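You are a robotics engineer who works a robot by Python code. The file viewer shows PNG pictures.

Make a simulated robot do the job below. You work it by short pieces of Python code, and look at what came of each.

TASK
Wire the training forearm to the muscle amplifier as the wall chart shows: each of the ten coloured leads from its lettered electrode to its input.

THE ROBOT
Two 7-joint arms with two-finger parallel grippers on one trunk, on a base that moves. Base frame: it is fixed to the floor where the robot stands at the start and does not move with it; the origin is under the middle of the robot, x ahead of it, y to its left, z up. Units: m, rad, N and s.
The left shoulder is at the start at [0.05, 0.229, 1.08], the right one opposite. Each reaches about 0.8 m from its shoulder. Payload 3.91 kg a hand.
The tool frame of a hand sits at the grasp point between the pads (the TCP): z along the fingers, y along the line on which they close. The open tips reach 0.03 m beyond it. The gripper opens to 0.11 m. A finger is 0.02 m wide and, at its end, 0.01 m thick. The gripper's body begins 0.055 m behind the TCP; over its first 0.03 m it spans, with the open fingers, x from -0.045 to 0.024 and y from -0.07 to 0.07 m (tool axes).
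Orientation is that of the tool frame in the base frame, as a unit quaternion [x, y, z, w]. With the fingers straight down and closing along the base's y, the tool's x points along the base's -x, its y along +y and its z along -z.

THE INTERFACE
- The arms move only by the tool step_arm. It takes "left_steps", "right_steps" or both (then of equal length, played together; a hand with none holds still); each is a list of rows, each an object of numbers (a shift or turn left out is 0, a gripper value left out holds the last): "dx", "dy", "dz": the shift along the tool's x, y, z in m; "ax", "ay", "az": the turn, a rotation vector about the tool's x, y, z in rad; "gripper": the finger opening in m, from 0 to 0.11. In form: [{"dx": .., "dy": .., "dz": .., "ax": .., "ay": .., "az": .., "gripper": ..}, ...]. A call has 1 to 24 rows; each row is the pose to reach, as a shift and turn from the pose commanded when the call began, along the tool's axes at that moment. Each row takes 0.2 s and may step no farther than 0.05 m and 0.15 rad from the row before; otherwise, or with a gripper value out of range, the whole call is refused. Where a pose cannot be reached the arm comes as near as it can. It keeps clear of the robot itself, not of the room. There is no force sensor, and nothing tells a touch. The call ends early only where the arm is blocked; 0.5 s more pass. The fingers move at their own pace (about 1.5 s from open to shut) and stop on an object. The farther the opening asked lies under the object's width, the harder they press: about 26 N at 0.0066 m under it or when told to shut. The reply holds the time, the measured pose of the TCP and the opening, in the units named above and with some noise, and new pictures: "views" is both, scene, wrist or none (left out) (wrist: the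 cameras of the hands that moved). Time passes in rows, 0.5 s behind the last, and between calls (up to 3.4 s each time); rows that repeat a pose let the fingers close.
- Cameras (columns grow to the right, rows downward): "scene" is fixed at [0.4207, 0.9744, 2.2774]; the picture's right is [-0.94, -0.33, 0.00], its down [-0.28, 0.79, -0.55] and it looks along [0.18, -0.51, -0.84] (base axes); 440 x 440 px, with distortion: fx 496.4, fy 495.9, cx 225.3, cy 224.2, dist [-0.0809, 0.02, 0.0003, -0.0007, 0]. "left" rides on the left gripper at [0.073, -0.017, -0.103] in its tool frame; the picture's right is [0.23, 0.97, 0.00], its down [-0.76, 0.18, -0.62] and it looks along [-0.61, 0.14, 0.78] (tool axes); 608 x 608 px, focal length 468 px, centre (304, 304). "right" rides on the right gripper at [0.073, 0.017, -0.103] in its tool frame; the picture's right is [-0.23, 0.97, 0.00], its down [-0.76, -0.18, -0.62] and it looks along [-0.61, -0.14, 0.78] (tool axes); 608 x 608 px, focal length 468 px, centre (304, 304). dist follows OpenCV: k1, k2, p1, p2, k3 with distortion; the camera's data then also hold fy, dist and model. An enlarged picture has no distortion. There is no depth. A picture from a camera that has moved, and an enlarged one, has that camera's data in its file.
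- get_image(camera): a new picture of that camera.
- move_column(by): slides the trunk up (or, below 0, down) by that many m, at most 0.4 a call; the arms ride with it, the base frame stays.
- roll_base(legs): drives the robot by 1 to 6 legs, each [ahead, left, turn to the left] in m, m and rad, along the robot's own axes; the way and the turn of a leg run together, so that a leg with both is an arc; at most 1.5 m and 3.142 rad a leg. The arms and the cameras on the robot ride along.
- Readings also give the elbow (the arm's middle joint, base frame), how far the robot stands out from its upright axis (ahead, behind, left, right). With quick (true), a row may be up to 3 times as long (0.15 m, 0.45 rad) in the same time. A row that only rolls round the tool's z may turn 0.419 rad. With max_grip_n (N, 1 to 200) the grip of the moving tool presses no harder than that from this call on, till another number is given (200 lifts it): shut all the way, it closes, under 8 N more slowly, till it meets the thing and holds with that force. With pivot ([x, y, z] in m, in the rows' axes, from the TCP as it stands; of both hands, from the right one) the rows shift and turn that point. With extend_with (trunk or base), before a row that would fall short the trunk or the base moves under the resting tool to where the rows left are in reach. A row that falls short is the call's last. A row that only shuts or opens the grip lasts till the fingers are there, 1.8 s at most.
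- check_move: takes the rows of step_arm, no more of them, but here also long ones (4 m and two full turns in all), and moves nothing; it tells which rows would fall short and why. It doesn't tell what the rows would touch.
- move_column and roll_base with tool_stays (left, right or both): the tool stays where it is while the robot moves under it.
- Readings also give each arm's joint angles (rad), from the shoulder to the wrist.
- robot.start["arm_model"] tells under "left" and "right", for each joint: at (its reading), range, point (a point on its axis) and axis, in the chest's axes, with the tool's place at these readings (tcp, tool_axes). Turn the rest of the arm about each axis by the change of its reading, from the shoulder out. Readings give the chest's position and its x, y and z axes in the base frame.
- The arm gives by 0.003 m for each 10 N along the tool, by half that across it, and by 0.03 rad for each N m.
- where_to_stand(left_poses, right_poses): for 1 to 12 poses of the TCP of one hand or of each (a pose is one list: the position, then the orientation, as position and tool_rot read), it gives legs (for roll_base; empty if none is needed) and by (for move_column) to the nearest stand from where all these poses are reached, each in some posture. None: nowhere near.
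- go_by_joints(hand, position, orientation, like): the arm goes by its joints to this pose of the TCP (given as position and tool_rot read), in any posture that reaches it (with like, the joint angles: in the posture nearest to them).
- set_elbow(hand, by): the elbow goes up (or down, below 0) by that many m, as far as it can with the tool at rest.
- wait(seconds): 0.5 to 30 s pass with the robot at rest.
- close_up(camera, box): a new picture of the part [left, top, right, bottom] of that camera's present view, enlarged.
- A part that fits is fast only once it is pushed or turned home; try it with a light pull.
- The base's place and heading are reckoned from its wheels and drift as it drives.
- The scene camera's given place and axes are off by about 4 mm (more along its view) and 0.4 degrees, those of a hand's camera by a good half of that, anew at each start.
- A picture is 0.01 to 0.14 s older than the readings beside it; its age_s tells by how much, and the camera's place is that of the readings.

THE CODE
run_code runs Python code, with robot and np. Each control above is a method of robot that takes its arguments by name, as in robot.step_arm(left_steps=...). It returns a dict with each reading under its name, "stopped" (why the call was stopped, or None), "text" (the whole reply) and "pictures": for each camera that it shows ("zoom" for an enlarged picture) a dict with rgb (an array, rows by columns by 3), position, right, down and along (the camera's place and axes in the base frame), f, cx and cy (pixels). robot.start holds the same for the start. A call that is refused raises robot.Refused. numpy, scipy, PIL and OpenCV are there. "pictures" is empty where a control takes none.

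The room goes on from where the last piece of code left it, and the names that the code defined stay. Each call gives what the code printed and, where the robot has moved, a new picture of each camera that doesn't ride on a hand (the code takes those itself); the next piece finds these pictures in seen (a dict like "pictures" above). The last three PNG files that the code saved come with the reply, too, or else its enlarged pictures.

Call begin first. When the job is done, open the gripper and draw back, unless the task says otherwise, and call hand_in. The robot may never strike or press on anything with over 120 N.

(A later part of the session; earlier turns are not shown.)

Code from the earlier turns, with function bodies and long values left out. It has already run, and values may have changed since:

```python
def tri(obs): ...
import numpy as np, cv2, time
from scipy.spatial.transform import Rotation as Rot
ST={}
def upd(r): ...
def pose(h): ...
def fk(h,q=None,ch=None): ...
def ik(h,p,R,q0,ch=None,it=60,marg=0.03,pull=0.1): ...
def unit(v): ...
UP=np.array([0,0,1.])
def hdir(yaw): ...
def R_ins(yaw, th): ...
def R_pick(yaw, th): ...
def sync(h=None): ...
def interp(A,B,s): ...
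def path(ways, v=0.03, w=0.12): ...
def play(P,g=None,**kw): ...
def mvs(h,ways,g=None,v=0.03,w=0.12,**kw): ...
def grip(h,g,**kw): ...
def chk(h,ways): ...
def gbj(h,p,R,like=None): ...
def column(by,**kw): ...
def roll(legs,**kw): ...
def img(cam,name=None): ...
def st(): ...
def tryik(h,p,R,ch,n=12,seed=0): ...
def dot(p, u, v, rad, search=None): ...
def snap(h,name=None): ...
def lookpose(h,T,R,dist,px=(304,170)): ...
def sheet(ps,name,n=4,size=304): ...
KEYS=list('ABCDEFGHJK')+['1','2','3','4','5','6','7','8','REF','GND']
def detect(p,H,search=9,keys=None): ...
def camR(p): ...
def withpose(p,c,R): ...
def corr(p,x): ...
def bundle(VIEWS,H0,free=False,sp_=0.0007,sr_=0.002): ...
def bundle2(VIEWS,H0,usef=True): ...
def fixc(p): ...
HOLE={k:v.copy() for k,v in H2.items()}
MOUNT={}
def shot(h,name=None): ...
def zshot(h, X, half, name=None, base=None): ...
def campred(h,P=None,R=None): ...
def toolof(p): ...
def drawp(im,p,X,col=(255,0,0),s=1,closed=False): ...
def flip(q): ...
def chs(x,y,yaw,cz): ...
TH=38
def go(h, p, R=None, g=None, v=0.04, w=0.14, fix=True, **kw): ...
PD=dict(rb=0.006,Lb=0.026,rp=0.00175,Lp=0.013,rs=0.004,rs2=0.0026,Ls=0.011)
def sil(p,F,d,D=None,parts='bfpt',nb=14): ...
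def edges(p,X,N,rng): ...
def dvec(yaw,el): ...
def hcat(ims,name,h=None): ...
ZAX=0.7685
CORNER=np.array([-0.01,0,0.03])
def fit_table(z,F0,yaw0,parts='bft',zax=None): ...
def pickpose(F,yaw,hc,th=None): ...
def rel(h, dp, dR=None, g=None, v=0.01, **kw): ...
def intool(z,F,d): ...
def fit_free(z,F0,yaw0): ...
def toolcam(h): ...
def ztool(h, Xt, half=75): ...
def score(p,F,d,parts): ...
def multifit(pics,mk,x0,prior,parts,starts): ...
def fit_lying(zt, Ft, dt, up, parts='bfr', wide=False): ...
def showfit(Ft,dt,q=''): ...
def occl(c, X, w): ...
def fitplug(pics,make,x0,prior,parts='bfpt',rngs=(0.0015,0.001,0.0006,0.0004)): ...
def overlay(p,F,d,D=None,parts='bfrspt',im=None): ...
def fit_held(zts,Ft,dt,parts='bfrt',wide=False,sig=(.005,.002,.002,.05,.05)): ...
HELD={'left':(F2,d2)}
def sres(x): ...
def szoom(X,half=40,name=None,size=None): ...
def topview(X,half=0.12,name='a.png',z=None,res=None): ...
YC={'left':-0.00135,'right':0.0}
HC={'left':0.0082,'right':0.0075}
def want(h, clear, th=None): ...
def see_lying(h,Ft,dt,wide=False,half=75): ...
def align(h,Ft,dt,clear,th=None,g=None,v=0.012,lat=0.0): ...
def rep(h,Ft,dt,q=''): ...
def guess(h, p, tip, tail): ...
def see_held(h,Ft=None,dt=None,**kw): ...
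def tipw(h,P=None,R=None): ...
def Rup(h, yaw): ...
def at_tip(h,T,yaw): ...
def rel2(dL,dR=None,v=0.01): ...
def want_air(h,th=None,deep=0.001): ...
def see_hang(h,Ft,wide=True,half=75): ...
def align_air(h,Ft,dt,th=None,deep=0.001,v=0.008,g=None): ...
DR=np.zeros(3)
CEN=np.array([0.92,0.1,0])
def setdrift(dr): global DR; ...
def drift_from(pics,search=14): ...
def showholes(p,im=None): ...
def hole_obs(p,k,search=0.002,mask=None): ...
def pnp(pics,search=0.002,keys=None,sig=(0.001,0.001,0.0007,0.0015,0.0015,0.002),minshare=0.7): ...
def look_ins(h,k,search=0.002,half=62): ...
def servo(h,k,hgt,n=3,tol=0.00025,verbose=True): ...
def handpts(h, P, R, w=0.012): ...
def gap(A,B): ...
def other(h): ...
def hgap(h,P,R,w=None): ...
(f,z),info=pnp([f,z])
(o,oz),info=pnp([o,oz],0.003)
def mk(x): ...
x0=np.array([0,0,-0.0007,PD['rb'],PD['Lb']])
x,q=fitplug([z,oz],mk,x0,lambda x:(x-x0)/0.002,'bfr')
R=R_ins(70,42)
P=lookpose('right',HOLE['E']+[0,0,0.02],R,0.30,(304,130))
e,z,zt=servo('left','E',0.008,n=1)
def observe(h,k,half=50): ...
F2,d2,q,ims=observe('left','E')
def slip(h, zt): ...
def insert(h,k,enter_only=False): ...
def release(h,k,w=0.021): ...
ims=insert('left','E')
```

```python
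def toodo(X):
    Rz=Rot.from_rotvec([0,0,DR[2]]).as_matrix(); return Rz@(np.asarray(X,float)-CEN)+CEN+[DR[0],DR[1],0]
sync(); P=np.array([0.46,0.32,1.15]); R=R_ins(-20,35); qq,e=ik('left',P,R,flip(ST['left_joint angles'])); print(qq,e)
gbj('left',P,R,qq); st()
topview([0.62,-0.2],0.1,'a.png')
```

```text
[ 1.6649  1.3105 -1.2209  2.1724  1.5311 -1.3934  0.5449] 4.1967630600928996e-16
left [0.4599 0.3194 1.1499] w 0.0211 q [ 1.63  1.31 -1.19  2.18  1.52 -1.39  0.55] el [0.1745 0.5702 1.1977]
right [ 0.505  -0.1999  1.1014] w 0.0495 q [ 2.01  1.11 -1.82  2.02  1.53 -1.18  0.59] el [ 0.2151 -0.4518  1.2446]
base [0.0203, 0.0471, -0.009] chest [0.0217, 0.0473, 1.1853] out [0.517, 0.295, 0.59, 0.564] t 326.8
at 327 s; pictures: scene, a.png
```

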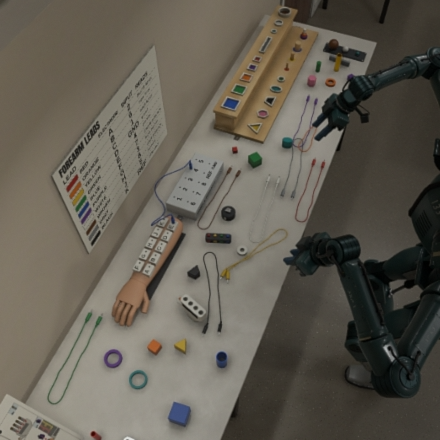

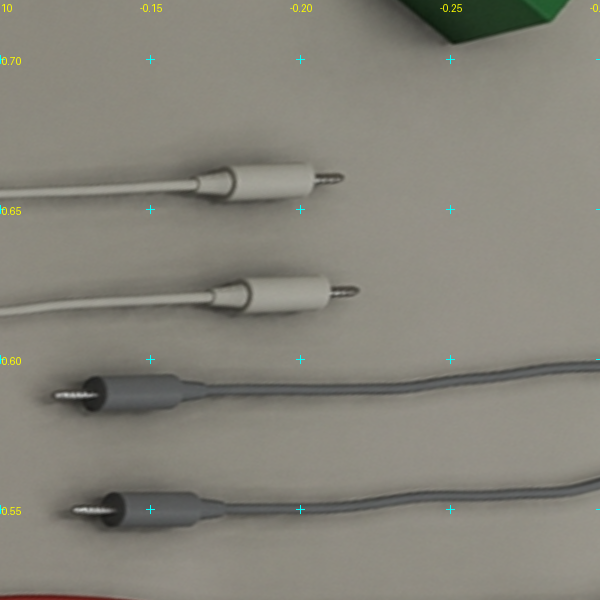

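```python
def base_to(x,y,yaw=0.0,**kw):
    bx,by,bh=ST['robot x, y, heading']; c,s=np.cos(bh),np.sin(bh); dx,dy=x-bx,y-by; legs=[]
    if np.hypot(dx,dy)>0.005: legs.append([c*dx+s*dy,-s*dx+c*dy,0])
    if abs(yaw-bh)>0.02: legs.append([0,0,yaw-bh])
    if legs: roll(legs,**kw)
def gos(h,ways,g=None,v=0.04,w=0.14):
    sync(h); c=chk(h,ways)
    if 'every row' not in c: raise RuntimeError(c)
    return mvs(h,ways,g,v,w)
def fit_lying(zt,Ft,dt,up,parts='bfrt',wide=False):
    dt=unit(dt-up*np.dot(dt,up)); lat=np.cross(up,dt)
    def mk(x):
        D=dict(PD); D['rb']+=x[4]; return Ft+x[0]*dt+x[1]*lat+x[2]*up,dt*np.cos(x[3])+lat*np.sin(x[3]),D
    w=0.006 if wide==2 else 0.004
    S=[(0,0),(.002,0),(-.002,0),(0,.002),(0,-.002)]+(sorted([(a,b) for a in np.arange(-w,w+1e-6,.002) for b in np.arange(-w,w+1e-6,.002) if abs(a)+abs(b)>0.0021],key=lambda t:np.hypot(*t)) if wide else [])
    x,q=multifit([zt],mk,np.zeros(5),lambda x:x/[.01,.01,.003,.3,0.00004],parts,[np.array([a,b,0,0,0]) for a,b in S]); q['rb']=round(x[4]*1000,3); return mk(x)[0],mk(x)[1],q
def hover(h,F,yaw,g=0.036,via=True):
    F=toodo([F[0],F[1],ZAX]); s=1 if h=='left' else -1
    R=R_pick(yaw,TH); Fd,dd,up=want(h,0.035); P=F-R@Fd
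    R1=R_pick(yaw,70); ways=([(P+[0,0,0.2]+0.04*hdir(yaw),R_ins(yaw+180,15))] if via else [])+[(P+[0,0,0.09],R1),(P,R)]
    gos(h,ways,g=g); P,R=pose(h); Ft,dt=R.T@(F-P),R.T@hdir(yaw)
    Ft,dt,q,zt=see_lying(h,Ft,dt,2,85); rep(h,Ft,dt,q); return Ft,dt,q,zt
def descend(h,Ft,dt,g=0.026,clear=0.0006,th=None):
    ims=[]
    for c in (0.012,0.003,clear):
        Ft,dt=align(h,Ft,dt,c,th,g=g if c>0.01 else None); Ft,dt,q,zt=see_lying(h,Ft,dt,c>0.01); rep(h,Ft,dt,q)
        if q['inl']<0.75: hcat([overlay(zt,Ft,dt)],'a.png'); raise RuntimeError('poor fit')
    return Ft,dt,zt
def close_on(h,Ft,dt):
    w=grip(h,0.0); print('width',w); F=Ft.copy(); F[1]=YC[h]; d=unit(dt*[1,0,1]); HELD[h]=(F,d)
    if not 0.0095<w<0.0118: raise RuntimeError('odd grip width')
def held_im(h):
    F,d=HELD[h]; z,zt=ztool(h,F-0.006*d); zt['occ']=ST[h+'_width']; print(h,'slip',slip(h,zt)); return overlay(zt,F,d)
base_to(0.23,0.05)
Ft,dt,q,zt=hover('right',[0.6225,-0.2068],-88); st(); hcat([overlay(zt,Ft,dt),shot('right')['rgb']],'a.png',500)
```

```text
clear 39.10 along 3.47 lat -4.75 yaw -0.04 {'inl': 1.0, 'med': 0.032, 'n': 45, 'rb': np.float64(0.083)}
left [0.6666 0.3234 1.1502] w 0.0211 q [ 1.63  1.31 -1.19  2.18  1.52 -1.39  0.55] el [0.3776 0.5724 1.1966]
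right [ 0.6138 -0.1741  0.8249] w 0.0359 q [ 1.47  0.26 -2.28  1.67  1.29 -1.76 -0.07] el [ 0.5789 -0.2463  1.1419]
base [0.2311, 0.0491, -0.006] chest [0.2312, 0.0506, 1.1861] out [0.466, 0.295, 0.59, 0.361] t 333.6
at 334 s; pictures: scene, a.png
```

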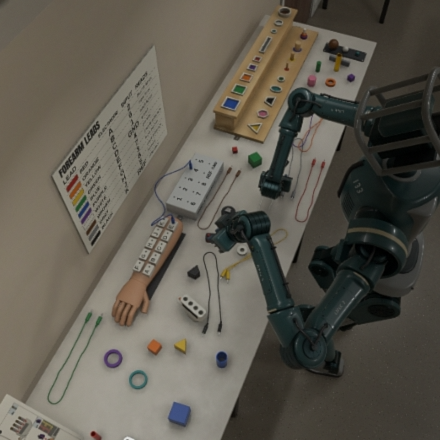

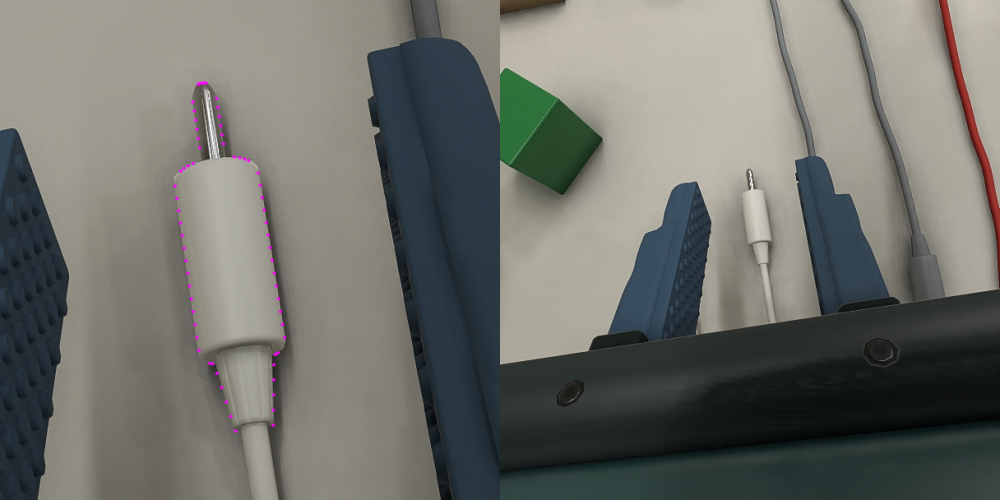

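```python
ZAX=0.7668
def kclear(h):
    P,R,_=fk(h); return (P+R@CORNER)[2]-0.7610
def take_table(h,Ft,dt,g=0.026):
    Ft,dt=align(h,Ft,dt,0.014,g=g); Ft,dt,q,zt=see_lying(h,Ft,dt,True); rep(h,Ft,dt,(q,round(kclear(h)*1000,1)))
    if q['inl']<0.75: hcat([overlay(zt,Ft,dt)],'a.png'); raise RuntimeError('poor fit')
    Ft,dt=align(h,Ft,dt,0.003); up=want(h,0)[2]; last=None
    for i in range(7):
        Ft,dt,q,zt=see_lying(h,Ft,dt); rep(h,Ft,dt,(q,round(kclear(h)*1000,1)))
        if q['inl']<0.75: hcat([overlay(zt,Ft,dt)],'a.png'); raise RuntimeError('poor fit')
        hg=(Ft-CORNER)@up
        if last is not None and hg-last<0.0006: break
        if i==6: raise RuntimeError('no touch')
        last=hg; rel(h,[0,0,-0.0015]); Ft=Ft+0.001*up
    c=MOUNT[h][0]; k=(HC[h]+(CORNER-c)@up)/((Ft-c)@up); print('depth scale',round(k,4))
    rel(h,[0,0,0.0012]); Ft,dt,q,zt=see_lying(h,Ft,dt); Ft=c+(Ft-c)*k; rep(h,Ft,dt,q)
    close_on(h,Ft,dt); rel(h,[0,0,0.03]); return [overlay(zt,Ft,dt),held_im(h)]
ims=take_table('right',Ft,dt); hcat(ims,'a.png',450)
```

```text
clear 13.87 along 0.01 lat 1.13 yaw -0.16 ({'inl': 1.0, 'med': 0.033, 'n': 45, 'rb': np.float64(0.091)}, np.float64(11.6))
clear 2.43 along -0.45 lat -0.46 yaw -0.16 ({'inl': 1.0, 'med': 0.031, 'n': 45, 'rb': np.float64(0.08)}, np.float64(0.8))
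clear 1.46 along -0.40 lat -0.52 yaw -0.18 ({'inl': 1.0, 'med': 0.029, 'n': 45, 'rb': np.float64(0.08)}, np.float64(-0.2))
clear 0.25 along 0.47 lat -0.75 yaw -0.17 ({'inl': 0.98, 'med': 0.027, 'n': 45, 'rb': np.float64(0.078)}, np.float64(-1.1))
clear 0.10 along 0.41 lat -0.60 yaw -0.23 ({'inl': 0.98, 'med': 0.027, 'n': 45, 'rb': np.float64(0.077)}, np.float64(-1.8))
depth scale 0.9993
clear 0.09 along 0.40 lat -0.61 yaw -0.24 {'inl': 1.0, 'med': 0.03, 'n': 45, 'rb': np.float64(0.081)}
width 0.0103
right slip (np.float64(0.31), np.float64(-0.09), 0.89)
at 339 s; pictures: scene, a.png
```

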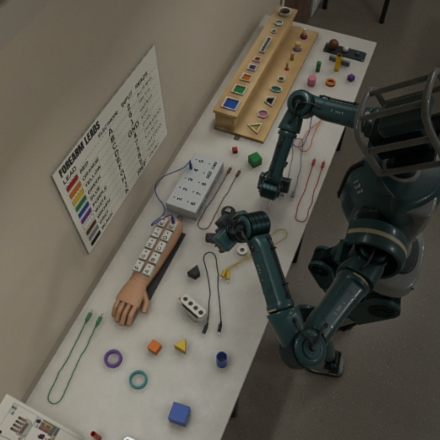

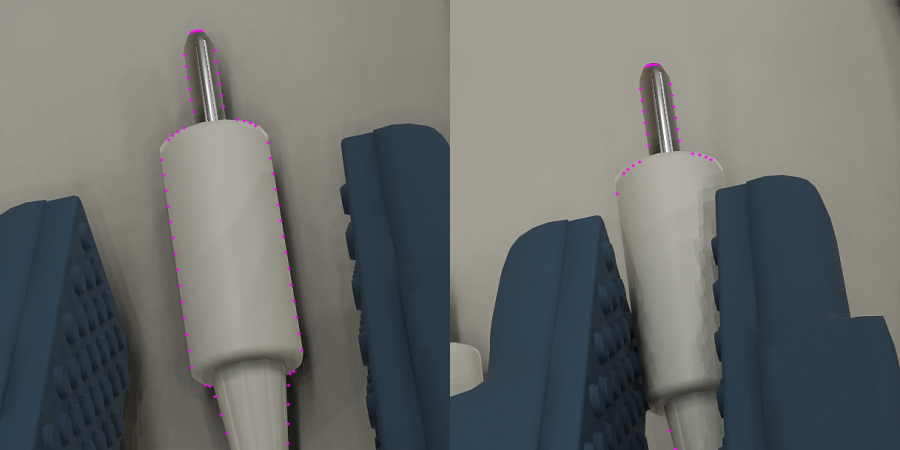

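```python
def lift_hang(h,xy,ztop=1.44,yaw=0,pinyaw=None):
    P,R=pose(h); s=1 if h=='left' else -1; d=R@HELD[h][1]; py=np.degrees(np.arctan2(d[1],d[0])) if pinyaw is None else pinyaw
    T=tipw(h); ways=[(P+[0,0,0.12],R_pick(py,70)),(np.r_[(P[:2]+xy)/2,1.08],R_ins(py+180,10)),at_tip(h,[xy[0],xy[1],1.25],yaw-s*20),at_tip(h,[xy[0],xy[1],ztop],yaw)]
    gos(h,ways,v=0.015,w=0.1)
def look_hang(h,settle=8):
    o=other(h); T=tipw(o); s=1 if h=='left' else -1; Fw=np.array([T[0],T[1],T[2]-0.50])
    yaw=-s*25; R=R_ins(yaw,TH); Fd,dd,up=want_air(h); P=Fw-R@Fd-0.115*hdir(yaw)+[0,0,0.0]
    go(h,P,R,g=0.09); upd(robot.wait(seconds=settle))
    a=shot(h); sz=szoom(Fw,30); return a,sz
lift_hang('right',np.array([0.65,-0.14])); st()
a,sz=look_hang('left'); hcat([a['rgb'],sz['rgb']],'a.png',608); st()
```

```text
left [0.6665 0.3234 1.1502] w 0.0211 q [ 1.63  1.31 -1.19  2.18  1.52 -1.39  0.55] el [0.3779 0.5729 1.1967]
right [ 0.6317 -0.142   1.489 ] w 0.0103 q [ 2.67  0.55 -1.58  1.27  1.88 -1.88  0.76] el [ 0.403  -0.3245  1.4302]
base [0.2311, 0.0491, -0.006] chest [0.2299, 0.0499, 1.1842] out [0.466, 0.295, 0.59, 0.437] t 349.0
left [ 0.5316 -0.0854  0.9754] w 0.0894 q [ 1.39 -0.11 -1.68  2.06  0.71 -1.69  1.71] el [0.5799 0.2242 1.1272]
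right [ 0.6319 -0.1423  1.4891] w 0.0103 q [ 2.68  0.55 -1.61  1.27  1.9  -1.87  0.76] el [ 0.4015 -0.325   1.4285]
base [0.2311, 0.0491, -0.006] chest [0.23, 0.0498, 1.1838] out [0.428, 0.295, 0.295, 0.438] t 359.9
at 360 s; pictures: scene, a.png
```

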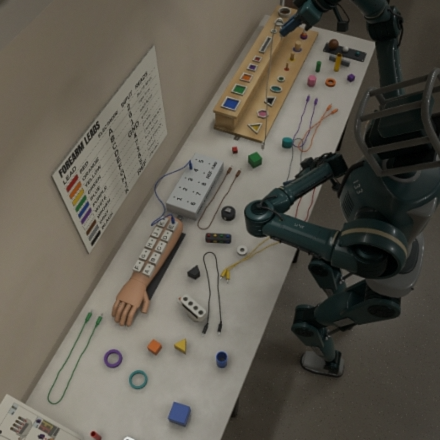

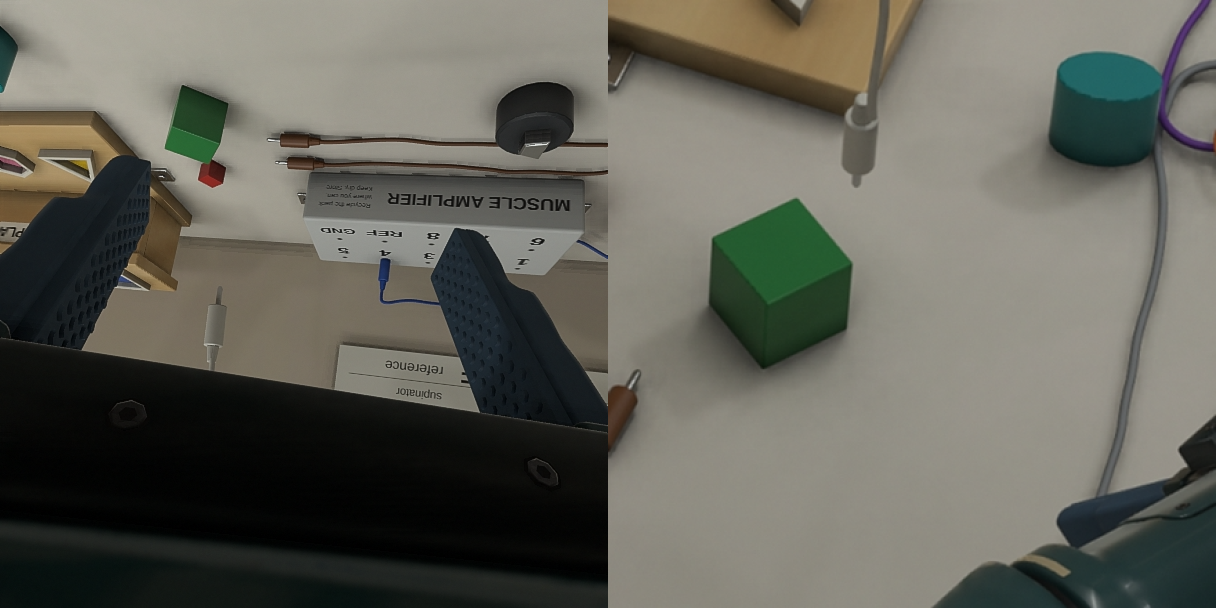

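```python
def see_hang(h,Ft,wide=1,half=75):
    R=pose(h)[1]; dt=R.T@(-UP); z,zt=ztool(h,Ft-0.008*dt,half); zt['occ']=ST[h+'_width']
    lat=unit(np.array([0,1.,0])-dt*dt[1]); n=np.cross(dt,lat)
    def mk(x):
        D=dict(PD); D['rb']+=x[5]; return Ft+x[0]*dt+x[1]*lat+x[2]*n,unit(dt+x[3]*lat+x[4]*n),D
    w=0.008 if wide==2 else 0.004
    S=[(0,0),(.002,0),(-.002,0),(0,.002),(0,-.002)]+(sorted([(a,b) for a in np.arange(-.004,.0041,.002) for b in np.arange(-w,w+1e-6,.002) if abs(a)+abs(b)>0.0021],key=lambda t:np.hypot(*t)) if wide else [])
    x,q=multifit([zt],mk,np.zeros(6),lambda x:x/[.01,.01,.006,.03,.004,.00004],'bfrt',[np.array([a,b,0,0,0,0]) for a,b in S]); q['rb']=round(float(x[5])*1000,3); return mk(x)[0],mk(x)[1],q,zt
def still(h,Ft,wide=2,n=8):
    prev=None
    for i in range(n):
        F2,dt,q,zt=see_hang(h,Ft,wide if prev is None else 1)
        if q['inl']>0.75:
            if prev is not None and np.linalg.norm(F2-prev)<0.0007: showfit(F2,dt,q); return F2,dt,q,zt
            prev=Ft=F2
        else: print('poor',q)
        upd(robot.wait(seconds=0.5 if i%2==0 else 2.3))
    hcat([overlay(zt,F2,dt)],'a.png'); raise RuntimeError('not still / not found')
def take_air(h,T,yaw=None):
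    s=1 if h=='left' else -1; yaw=-s*25 if yaw is None else yaw
    Fw=T+UP*PD['Lp']; R=R_ins(yaw,TH); Fd,dd,up=want_air(h)
    go(h,Fw-R@Fd-0.035*hdir(yaw),R,g=0.05,v=0.02); upd(robot.wait(seconds=1.5))
    P,R=pose(h); Ft,dt,q,zt=still(h,R.T@(Fw-P)); ims=[overlay(zt,Ft,dt)]
    for i in range(3):
        Ft,dt=align_air(h,Ft,dt,g=0.034 if i==0 else None); Ft,dt,q,zt=still(h,Ft,1)
        if np.linalg.norm((Ft-Fd)*[1,0.5,1])<0.001: break
    ims.append(overlay(zt,Ft,dt)); close_on(h,Ft,dt); ims.append(held_im(h)); return ims
k=440/608; T,e=tri([(a,219,287),(dict(sz,position=toodo(sz['position'])),(856-608)*k,186*k)]); print(T,e)
ims=take_air('left',T); hcat(ims,'a.png',450)
```

```text
[ 0.6912 -0.1873  0.9321] [0.0032, 0.0032]
poor {'inl': 0.13, 'med': 0.138, 'n': 45, 'rb': -0.0}
poor {'inl': 0.16, 'med': 0.161, 'n': 45, 'rb': 0.0}
poor {'inl': 0.11, 'med': 0.053, 'n': 45, 'rb': 0.0}
poor {'inl': 0.11, 'med': 0.051, 'n': 45, 'rb': 0.0}
poor {'inl': 0.13, 'med': 0.151, 'n': 45, 'rb': 0.0}
poor {'inl': 0.13, 'med': 0.168, 'n': 45, 'rb': 0.0}
poor {'inl': 0.13, 'med': 0.145, 'n': 45, 'rb': -0.0}
poor {'inl': 0.13, 'med': 0.183, 'n': 45, 'rb': -0.0}
Traceback (most recent call last):
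  File "code73", line 30, in <module>
    ims=take_air('left',T); hcat(ims,'a.png',450)
  File "code73", line 24, in take_air
    P,R=pose(h); Ft,dt,q,zt=still(h,R.T@(Fw-P)); ims=[overlay(zt,Ft,dt)]
                            ~~~~~^^^^^^^^^^^^^^
  File "code73", line 19, in still
    hcat([overlay(zt,F2,dt)],'a.png'); raise RuntimeError('not still / not found')
                                       ^^^^^^^^^^^^^^^^^^^^^^^^^^^^^^^^^^^^^^^^^^^
RuntimeError: not still / not found
at 381 s; pictures: scene, a.png
```

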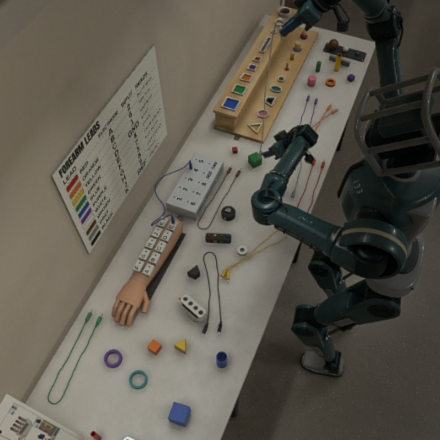

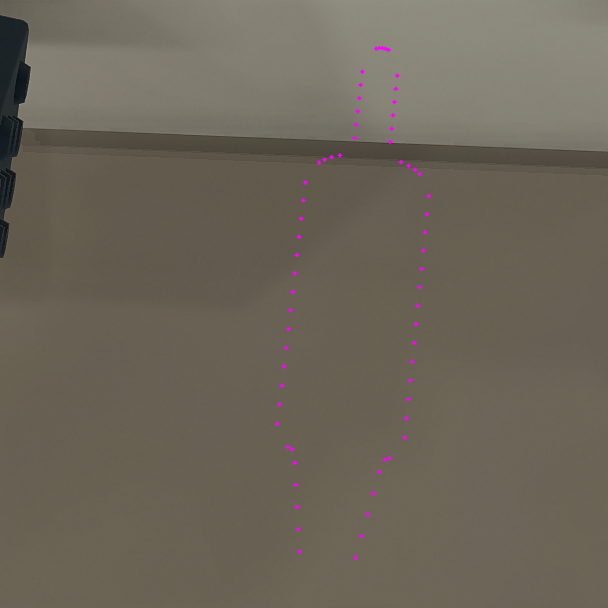

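```python
a=shot('left'); sz=szoom([0.67,-0.17,0.95],30); hcat([a['rgb'],sz['rgb']],'a.png',608); st(); print(tipw('right'))
```

```text
left [ 0.6431 -0.1647  0.9823] w 0.0498 q [ 1.42 -0.24 -1.61  1.52  0.78 -1.41  1.38] el [0.5746 0.1851 1.1382]
right [ 0.6319 -0.1423  1.4891] w 0.0103 q [ 2.68  0.55 -1.61  1.27  1.9  -1.87  0.76] el [ 0.4015 -0.325   1.4285]
base [0.2311, 0.0491, -0.006] chest [0.23, 0.0498, 1.1843] out [0.45, 0.295, 0.295, 0.438] t 380.9
[ 0.6525 -0.1424  1.4389]
at 381 s; pictures: a.png
```

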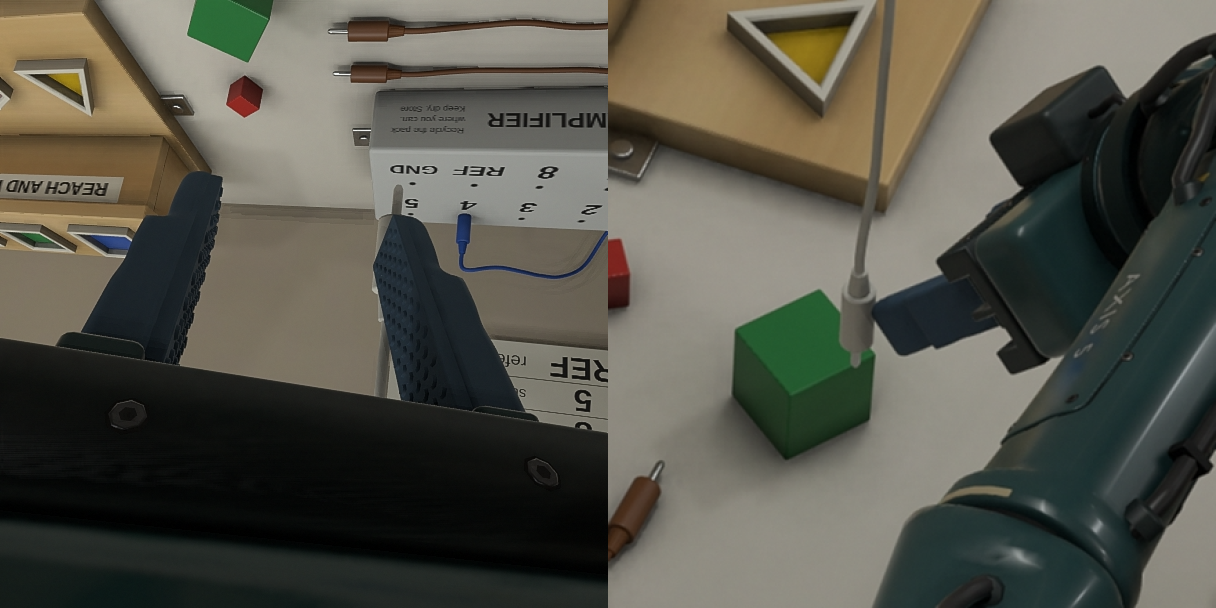

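```python
def sodo(p):
    Rz=Rot.from_rotvec([0,0,DR[2]]).as_matrix(); return withpose(p,toodo(p['position']),Rz@camR(p))
T,e=tri([(a,399,185),(sodo(sz),(855-608)*k,367*k)]); print(T,e)
ims=take_air('left',T); hcat(ims,'a.png',450)
```

```text
[ 0.6813 -0.1462  0.9303] [0.0016, 0.0016]
F [-18.39  -1.92  58.95] theta 38.21 side -0.69 tip [-10.04  -2.08  69.55] {'inl': 0.96, 'med': 0.013, 'n': 45, 'rb': 0.013}
F [ 7.76 -1.11 40.89] theta 38.21 side -0.74 tip [16.11 -1.29 51.5 ] {'inl': 0.98, 'med': 0.056, 'n': 45, 'rb': -0.015}
width 0.0111
left slip (np.float64(0.43), np.float64(0.31), 1.0)
at 387 s; pictures: scene, a.png
```

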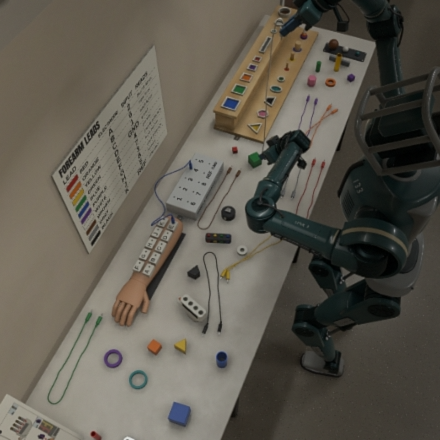

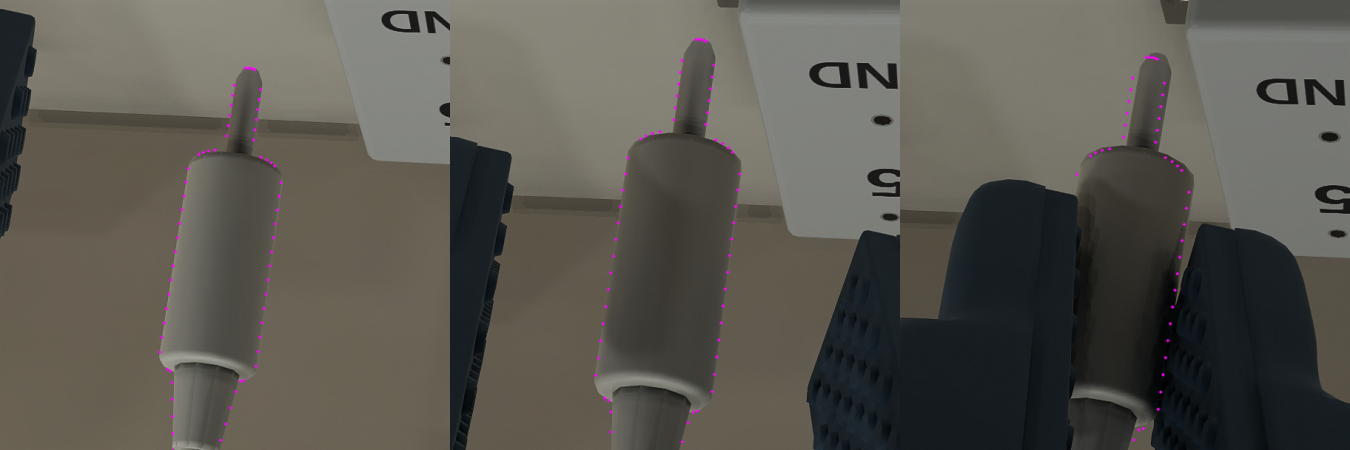

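```python
def gos2(W1,W2,v=0.015,w=0.1):
    sync()
    for h,W in(('left',W1),('right',W2)):
        c=chk(h,W)
        if 'every row' not in c: raise RuntimeError(c)
    Pm=path({'left':W1,'right':W2},v,w)
    g=min(gap(handpts('left',*a),handpts('right',*b)) for a,b in zip(Pm['left'],Pm['right']))
    if g<0.015: raise RuntimeError('hands too close %.3f'%g)
    return play(Pm)
def level(span,z=1.17):
    bx,by,bh=ST['robot x, y, heading']; TL,TR=tipw('left'),tipw('right'); x=bx+0.46
    fin={'left':np.array([x,by+span/2,z]),'right':np.array([x,by-span/2,z])}; cur={'left':TL,'right':TR}; W={}
    lo='left' if TL[2]<TR[2] else 'right'
    for h in fin:
        mid=(cur[h]+fin[h])/2
        if h==lo: mid[1]=cur[h][1]+0.7*(fin[h][1]-cur[h][1]); mid[2]=cur[h][2]+0.4*(z-cur[h][2])
        W[h]=[at_tip(h,mid,0),at_tip(h,fin[h],0)]
    gos2(W['left'],W['right'])
def lay(kL,kR,yl=0,yr=0,xb=0.065,zhi=1.15,hov=0.035):
    A,B=HOLE[kL],HOLE[kR]; back=lambda y:0.945+0.06*(y+0.06)-0.02*(y>0.1)+xb+DR[0]
    W1=[at_tip('left',[back(A[1]),A[1],zhi],0)]; W2=[at_tip('right',[back(B[1]),B[1],zhi],0)]
    gos2(W1,W2); upd(robot.wait(seconds=2))
    W1=[at_tip('left',[back(A[1]),A[1],0.96],yl/2),at_tip('left',[A[0]+0.01,A[1],0.93],yl)]; W2=[at_tip('right',[back(B[1]),B[1],0.94],yr/2),at_tip('right',[B[0]+0.01,B[1],0.90],yr)]
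    gos2(W1,W2,v=0.01)
def views(name='a.png',rows=330):
    a=shot('left'); b=shot('right'); hcat([showholes(a)[:rows][::-1,::-1],showholes(b)[:rows][::-1,::-1]],name); return a,b
level(0.35); base_to(0.28,0.115); 
if ST['chest position'][2]<1.22: column(1.23-ST['chest position'][2],tool_stays='both')
st(); szoom([0.78,0.12,0.95],75,'b.png',600)
```

```text
left [0.718  0.2885 1.2178] w 0.0108 q [ 1.75  0.88 -1.24  2.21  1.28 -1.7   1.27] el [0.5399 0.5664 1.2744]
right [ 0.7169 -0.062   1.2208] w 0.0103 q [ 2.29  0.87 -1.84  2.2   1.46 -1.36  1.33] el [ 0.4893 -0.3412  1.3657]
base [0.2781, 0.1184, -0.01] chest [0.2775, 0.1146, 1.2308] out [0.466, 0.295, 0.521, 0.519] t 396.8
at 397 s; pictures: scene, b.png
```

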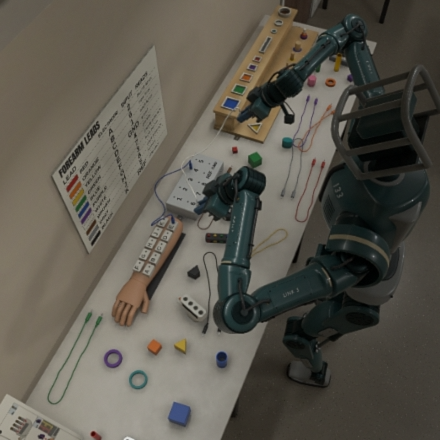

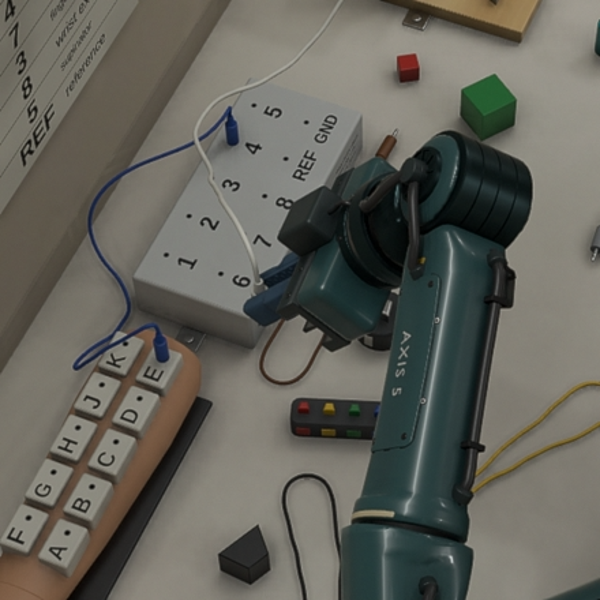

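```python
lay('G','3',zhi=1.10,xb=0.05); st()
sync(); gos2([at_tip('left',HOLE['G']+[0,0,0.03],0)],[at_tip('right',HOLE['3']+[0,0,0.03],0)],v=0.01)
a=shot('left'); b=shot('right'); drift_from([a,b],25); drift_from([a,b],6)
hcat([showholes(a)[:330][::-1,::-1],showholes(b)[:330][::-1,::-1]],'a.png'); szoom([0.96,0.1,0.85],65,'b.png',660)
```

```text
left [0.9322 0.2862 0.9804] w 0.0108 q [ 1.31  0.55 -1.49  1.35  0.83 -1.04  0.98] el [0.5976 0.4886 1.1645]
right [ 0.9305 -0.0649  0.9501] w 0.0103 q [ 1.57  0.48 -2.03  1.3   1.01 -0.75  1.21] el [ 0.6105 -0.2437  1.2246]
base [0.2782, 0.1184, -0.01] chest [0.2775, 0.1156, 1.2353] out [0.681, 0.295, 0.44, 0.43] t 408.0
drift [-0.0017 -0.0067 -0.0037] n [2, 2] rms px 3.2071721933426205
drift [-0.0018 -0.0069 -0.004 ] n [3, 4] rms px 3.047136273687862
at 410 s; pictures: scene, a.png, b.png
```

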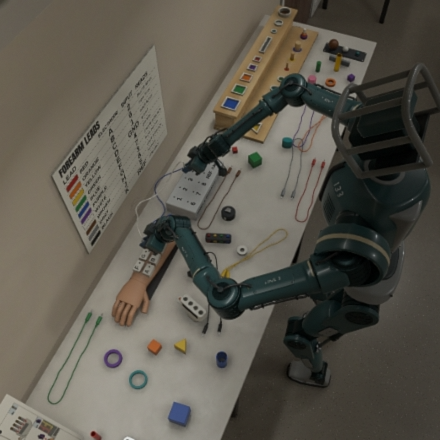

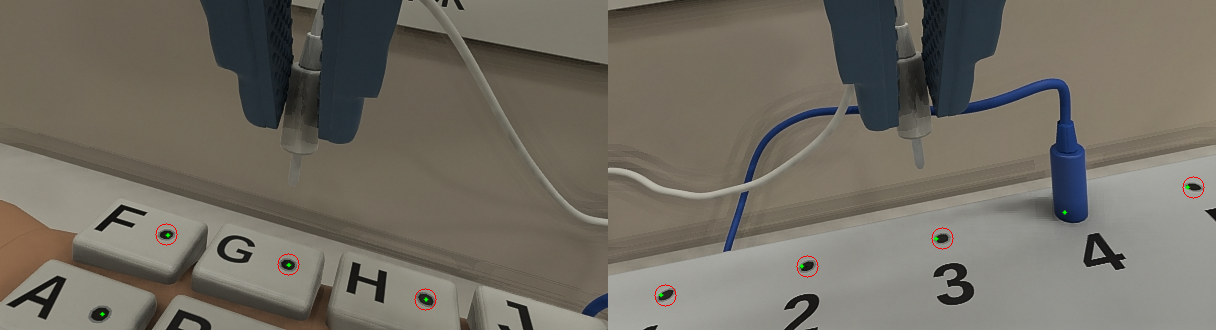

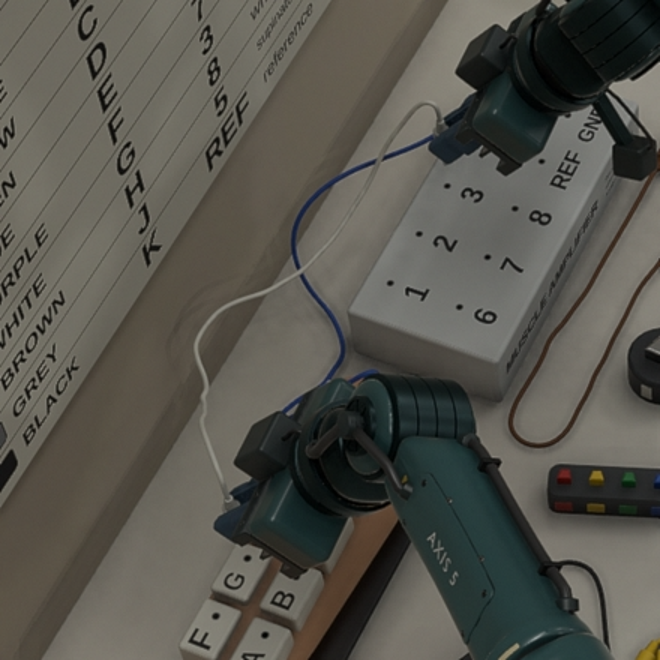

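```python
PX={'left':np.zeros(6),'right':np.zeros(6)}
def look_ins(h,k,search=0.002,half=62):
    F,d=HELD[h]; full=shot(h); z,zt=ztool(h,F+0.012*d,half); zt['occ']=ST[h+'_width']
    x=PX[h]; ad=lambda p:withpose(p,p['position']+x[:3],Rot.from_rotvec(x[3:]).as_matrix()@camR(p))
    (full,z),info=pnp([ad(full),ad(z)],search,keys=[q for q in KEYS if q not in USED])
    if info: PX[h]=x+info['x']/1000*(0.9 if search>0.003 else 0.4)
    P,R=toolof(full); T=P+R@(F+d*PD['Lp']); LAST[h]=(full,z,zt)
    return T-HOLE[k],R@d,z,zt,info
USED={'E','4'}; LAST={}
def refresh(h,zt):
    F,d=HELD[h]; lat=np.array([0,1.,0]); mk=lambda x:(F+x[0]*d+x[1]*lat,unit(d+x[2]*lat),PD)
    x,q=multifit([zt],mk,np.zeros(3),lambda x:x/[.001,.0005,.008],'Bfpt',[np.zeros(3),np.array([0.0006,0,0])]); print(h,'refresh',np.round(x*1000,2),q)
    if q['inl']>0.7 and abs(x[0])<0.0012 and abs(x[1])<0.0008: HELD[h]=mk(x)[:2]
    else: print('   not taken')
def prep(h,k):
    PX[h]=np.zeros(6); e,dw,z,zt,info=look_ins(h,k,0.005); print(np.round(e*1000,2),info)
    e,z,zt=servo(h,k,0.007,n=1,verbose=False); refresh(h,zt); return overlay(zt,*HELD[h])
i0=prep('right','3'); ims=insert('right','3'); ims.append(release('right','3')); USED.add('3'); hcat([i0]+ims,'a.png',340)
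```

```text
[-1.96  4.2  30.5 ] {'seen': ['1', '2', '3', '5'], 'x': array([ 0.76,  1.99, -0.12,  0.13, -0.09, -0.03]), 'rms': 0.02, 'rad': np.float64(2.24)}
right refresh [ 0.37 -0.18  1.52] {'inl': 0.96, 'med': 0.041, 'n': 26}
start [-0.18  0.46  1.6 ]
cmd -3.9 [ 0.47 -0.1  -2.94] 5 slip (np.float64(0.17), np.float64(0.05), 0.8)
cmd -7.9 [ 0.5  -0.11 -4.98] 5 slip (np.float64(0.04), np.float64(-0.05), 1.0)
cmd -11.9 [ 0.47 -0.09 -8.64] 6 slip (np.float64(0.07), np.float64(-0.07), 0.67)
cmd -14.4 [ 0.45 -0.07 -9.82] 6 slip (np.float64(0.06), np.float64(-0.05), 1.0)
cmd -16.9 [  0.51  -0.08 -10.4 ] 6 slip (np.float64(0.06), np.float64(-0.06), 1.0)
cmd -19.4 [  0.53  -0.06 -14.09] 5 slip (np.float64(0.05), np.float64(-0.03), 1.0)
cmd -21.9 [  0.62  -0.08 -14.6 ] 5 slip (np.float64(-0.53), np.float64(-0.07), 1.0)
cmd -24.4 [  0.89  -0.02 -14.66] 5 slip (np.float64(-0.47), np.float64(-0.13), 1.0)
pull [  0.82   0.07 -14.65] seat -14.66
at 423 s; pictures: scene, a.png
```

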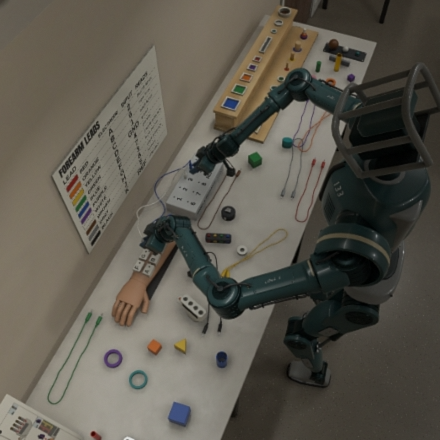

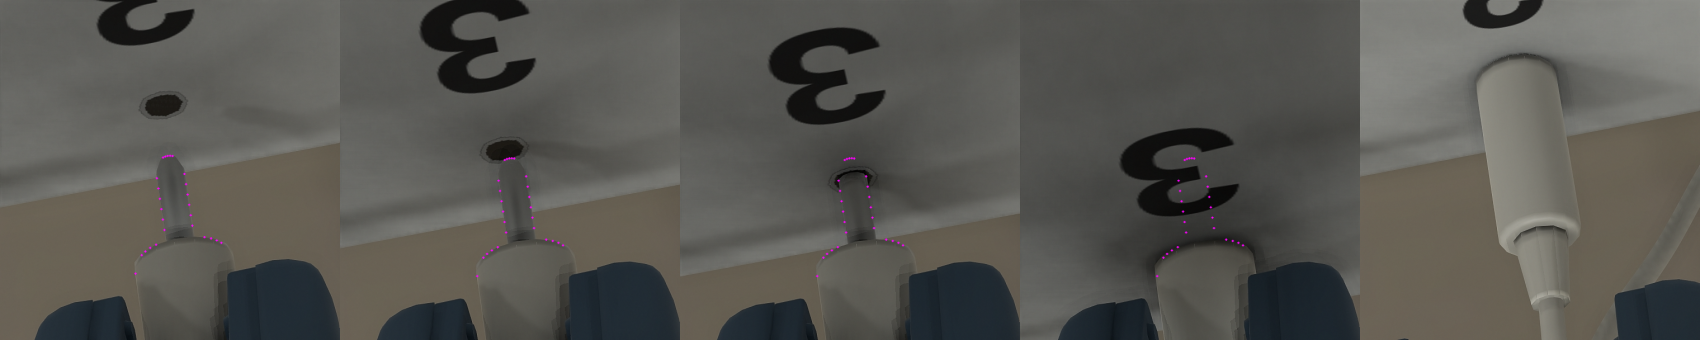

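```python
def insert(h,k,tol=0.0006):
    e,z,zt=servo(h,k,0.0022,n=4,tol=tol,verbose=False); log=['start %s'%np.round(e*1000,1)]; ims=[overlay(zt,*HELD[h])]
    cmd=e[2]; d0=-e*[1,1,0]*0.7
    try:
        for i in range(12):
            dz=0.0055 if i==0 else (0.005 if e[2]>-0.007 else (0.003 if e[2]>-0.013 else 0.0016))
            rel(h,d0+[0,0,-dz],v=0.002); cmd-=dz; prev=e[2]; d0=np.zeros(3)
            e,dw,z,zt,info=look_ins(h,k)
            sl=slip(h,zt); log.append('%.1f>%.1f (%.1f,%.1f) n%d s%.1f'%(cmd*1000,e[2]*1000,e[0]*1000,e[1]*1000,len(info.get('seen',[])),sl[0]))
            if i==0: ims.append(overlay(zt,*HELD[h]))
            if i==0 and (e[2]>-0.0014 or np.linalg.norm(e[:2])>0.002):
                rel(h,[0,0,0.007],v=0.003); hcat(ims,'a.png',450); raise RuntimeError('pin did not enter')
            if e[2]<-0.0134 and prev<-0.0128 and prev-e[2]<0.0006: break
            if e[2]-cmd>0.012:
                rel(h,[0,0,e[2]-cmd-0.002],v=0.003); hcat(ims+[overlay(zt,*HELD[h])],'a.png',450); raise RuntimeError('not home, force limit')
        seat=e[2]
        rel(h,[0,0,e[2]-cmd+0.0012],v=0.003); e,dw,z,zt,info=look_ins(h,k); log.append('pull %.1f'%(e[2]*1000))
        rel(h,[0,0,-0.0012],v=0.003); ims.append(overlay(zt,*HELD[h]))
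        if e[2]>seat+0.0009: hcat(ims,'a.png',450); raise RuntimeError('came up under pull')
    finally: print(k,' | '.join(log))
    return ims
def plug_in(h,k,name='a.png'):
    i0=prep(h,k); ims=insert(h,k); ims.append(release(h,k)); USED.add(k); hcat([i0]+ims[1:],name,330)
go('right',pose('right')[0]+[-0.05,0,0.08],v=0.02)
plug_in('left','G')
go('left',pose('left')[0]+[-0.05,0,0.08],v=0.02)
go('right',[0.70,-0.25,1.12],R_ins(0,30)); go('left',[0.66,0.42,1.12],R_ins(0,30))
szoom([0.96,0.1,0.85],65,'b.png',700)
```

```text
[-0.68  2.16 30.22] {'seen': ['A', 'F', 'G', 'H'], 'x': array([ 0.62, -0.15, -0.64, -0.57,  0.2 , -0.1 ]), 'rms': 0.021, 'rad': np.float64(2.26)}
left refresh [0.42 0.24 6.75] {'inl': 0.81, 'med': 0.06, 'n': 32}
G start [-0.   0.3  1.8] | -3.7>-2.8 (0.8,0.2) n5 s-0.0 | -8.7>-6.4 (0.8,0.2) n5 s0.0 | -13.7>-9.1 (0.9,0.2) n5 s0.1 | -16.7>-9.9 (0.8,0.2) n5 s0.1 | -19.7>-13.8 (0.8,0.2) n5 s0.0 | -21.3>-14.5 (0.8,0.2) n6 s-0.1 | -22.9>-14.5 (0.8,0.2) n5 s-0.1 | pull -14.5
at 442 s; pictures: scene, a.png, b.png
```

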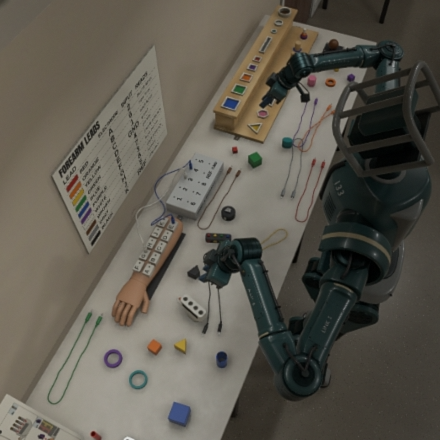

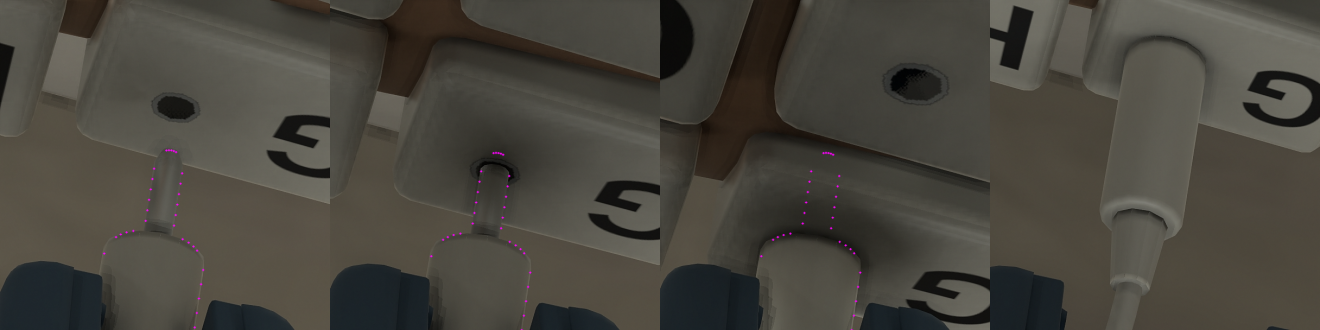

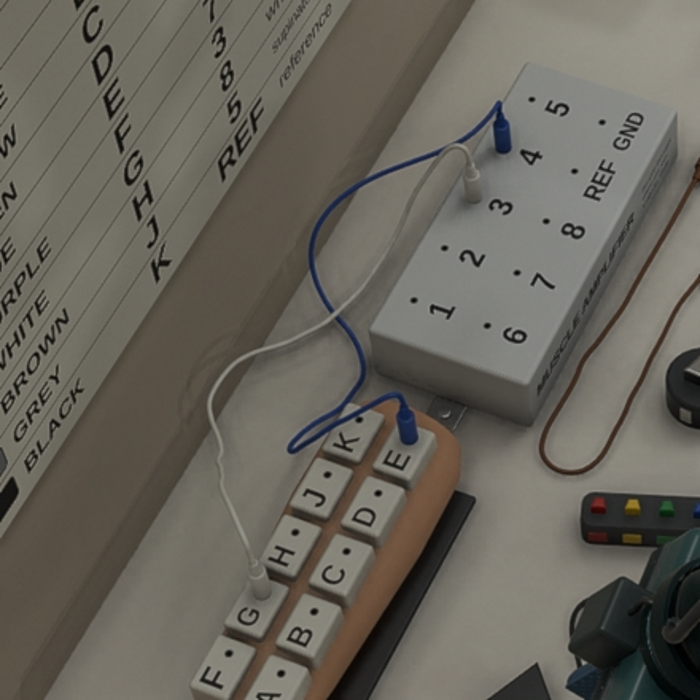

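```python
base_to(0.21,0.2); go('left',[0.62,0.12,1.12],R_ins(-30,30)); topview([0.64,0.38],0.17,'a.png',res=0.0005)
```

```text
at 445 s; pictures: scene, a.png
```

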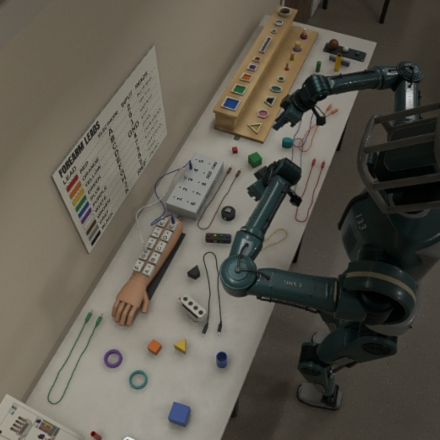

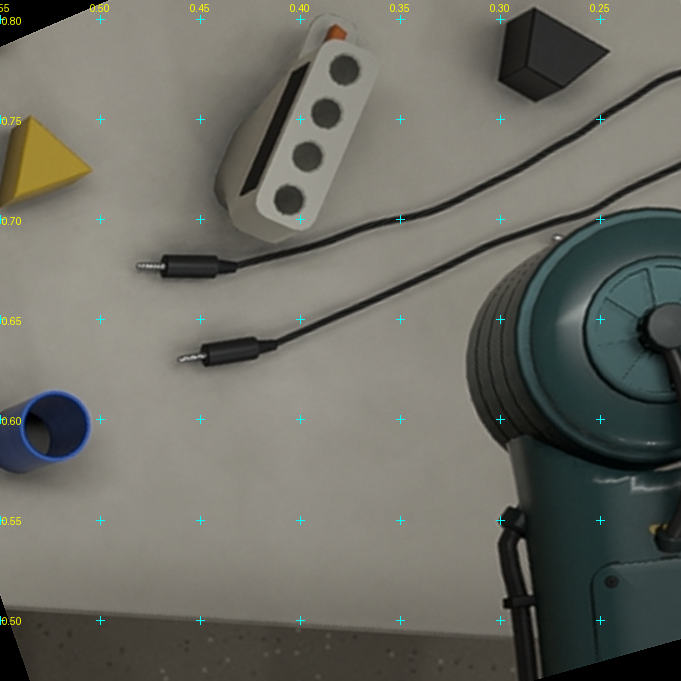

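```python
gos('left',[([0.62,0.40,1.10],R_ins(-45,25))])
Ft,dt,q,zt=hover('left',[0.632,0.448],100); st(); a=shot('left'); hcat([overlay(zt,Ft,dt),a['rgb']],'a.png',608); sz=szoom([0.68,0.40,0.82],28,'b.png',600)
```

```text
clear 37.02 along -1.04 lat -1.90 yaw 1.66 {'inl': 1.0, 'med': 0.017, 'n': 45, 'rb': np.float64(0.005)}
left [0.6405 0.4074 0.8225] w 0.0353 q [ 1.1   0.23 -1.87  1.14  1.01 -1.9  -0.28] el [0.5266 0.4751 1.0992]
right [ 0.6299 -0.1686  1.1211] w 0.0211 q [ 2.01  1.51 -1.88  2.2   1.34 -1.26  0.72] el [ 0.2902 -0.3428  1.2566]
base [0.21, 0.1956, -0.005] chest [0.2072, 0.1962, 1.2432] out [0.507, 0.295, 0.351, 0.6] t 450.6
at 451 s; pictures: scene, a.png, b.png
```

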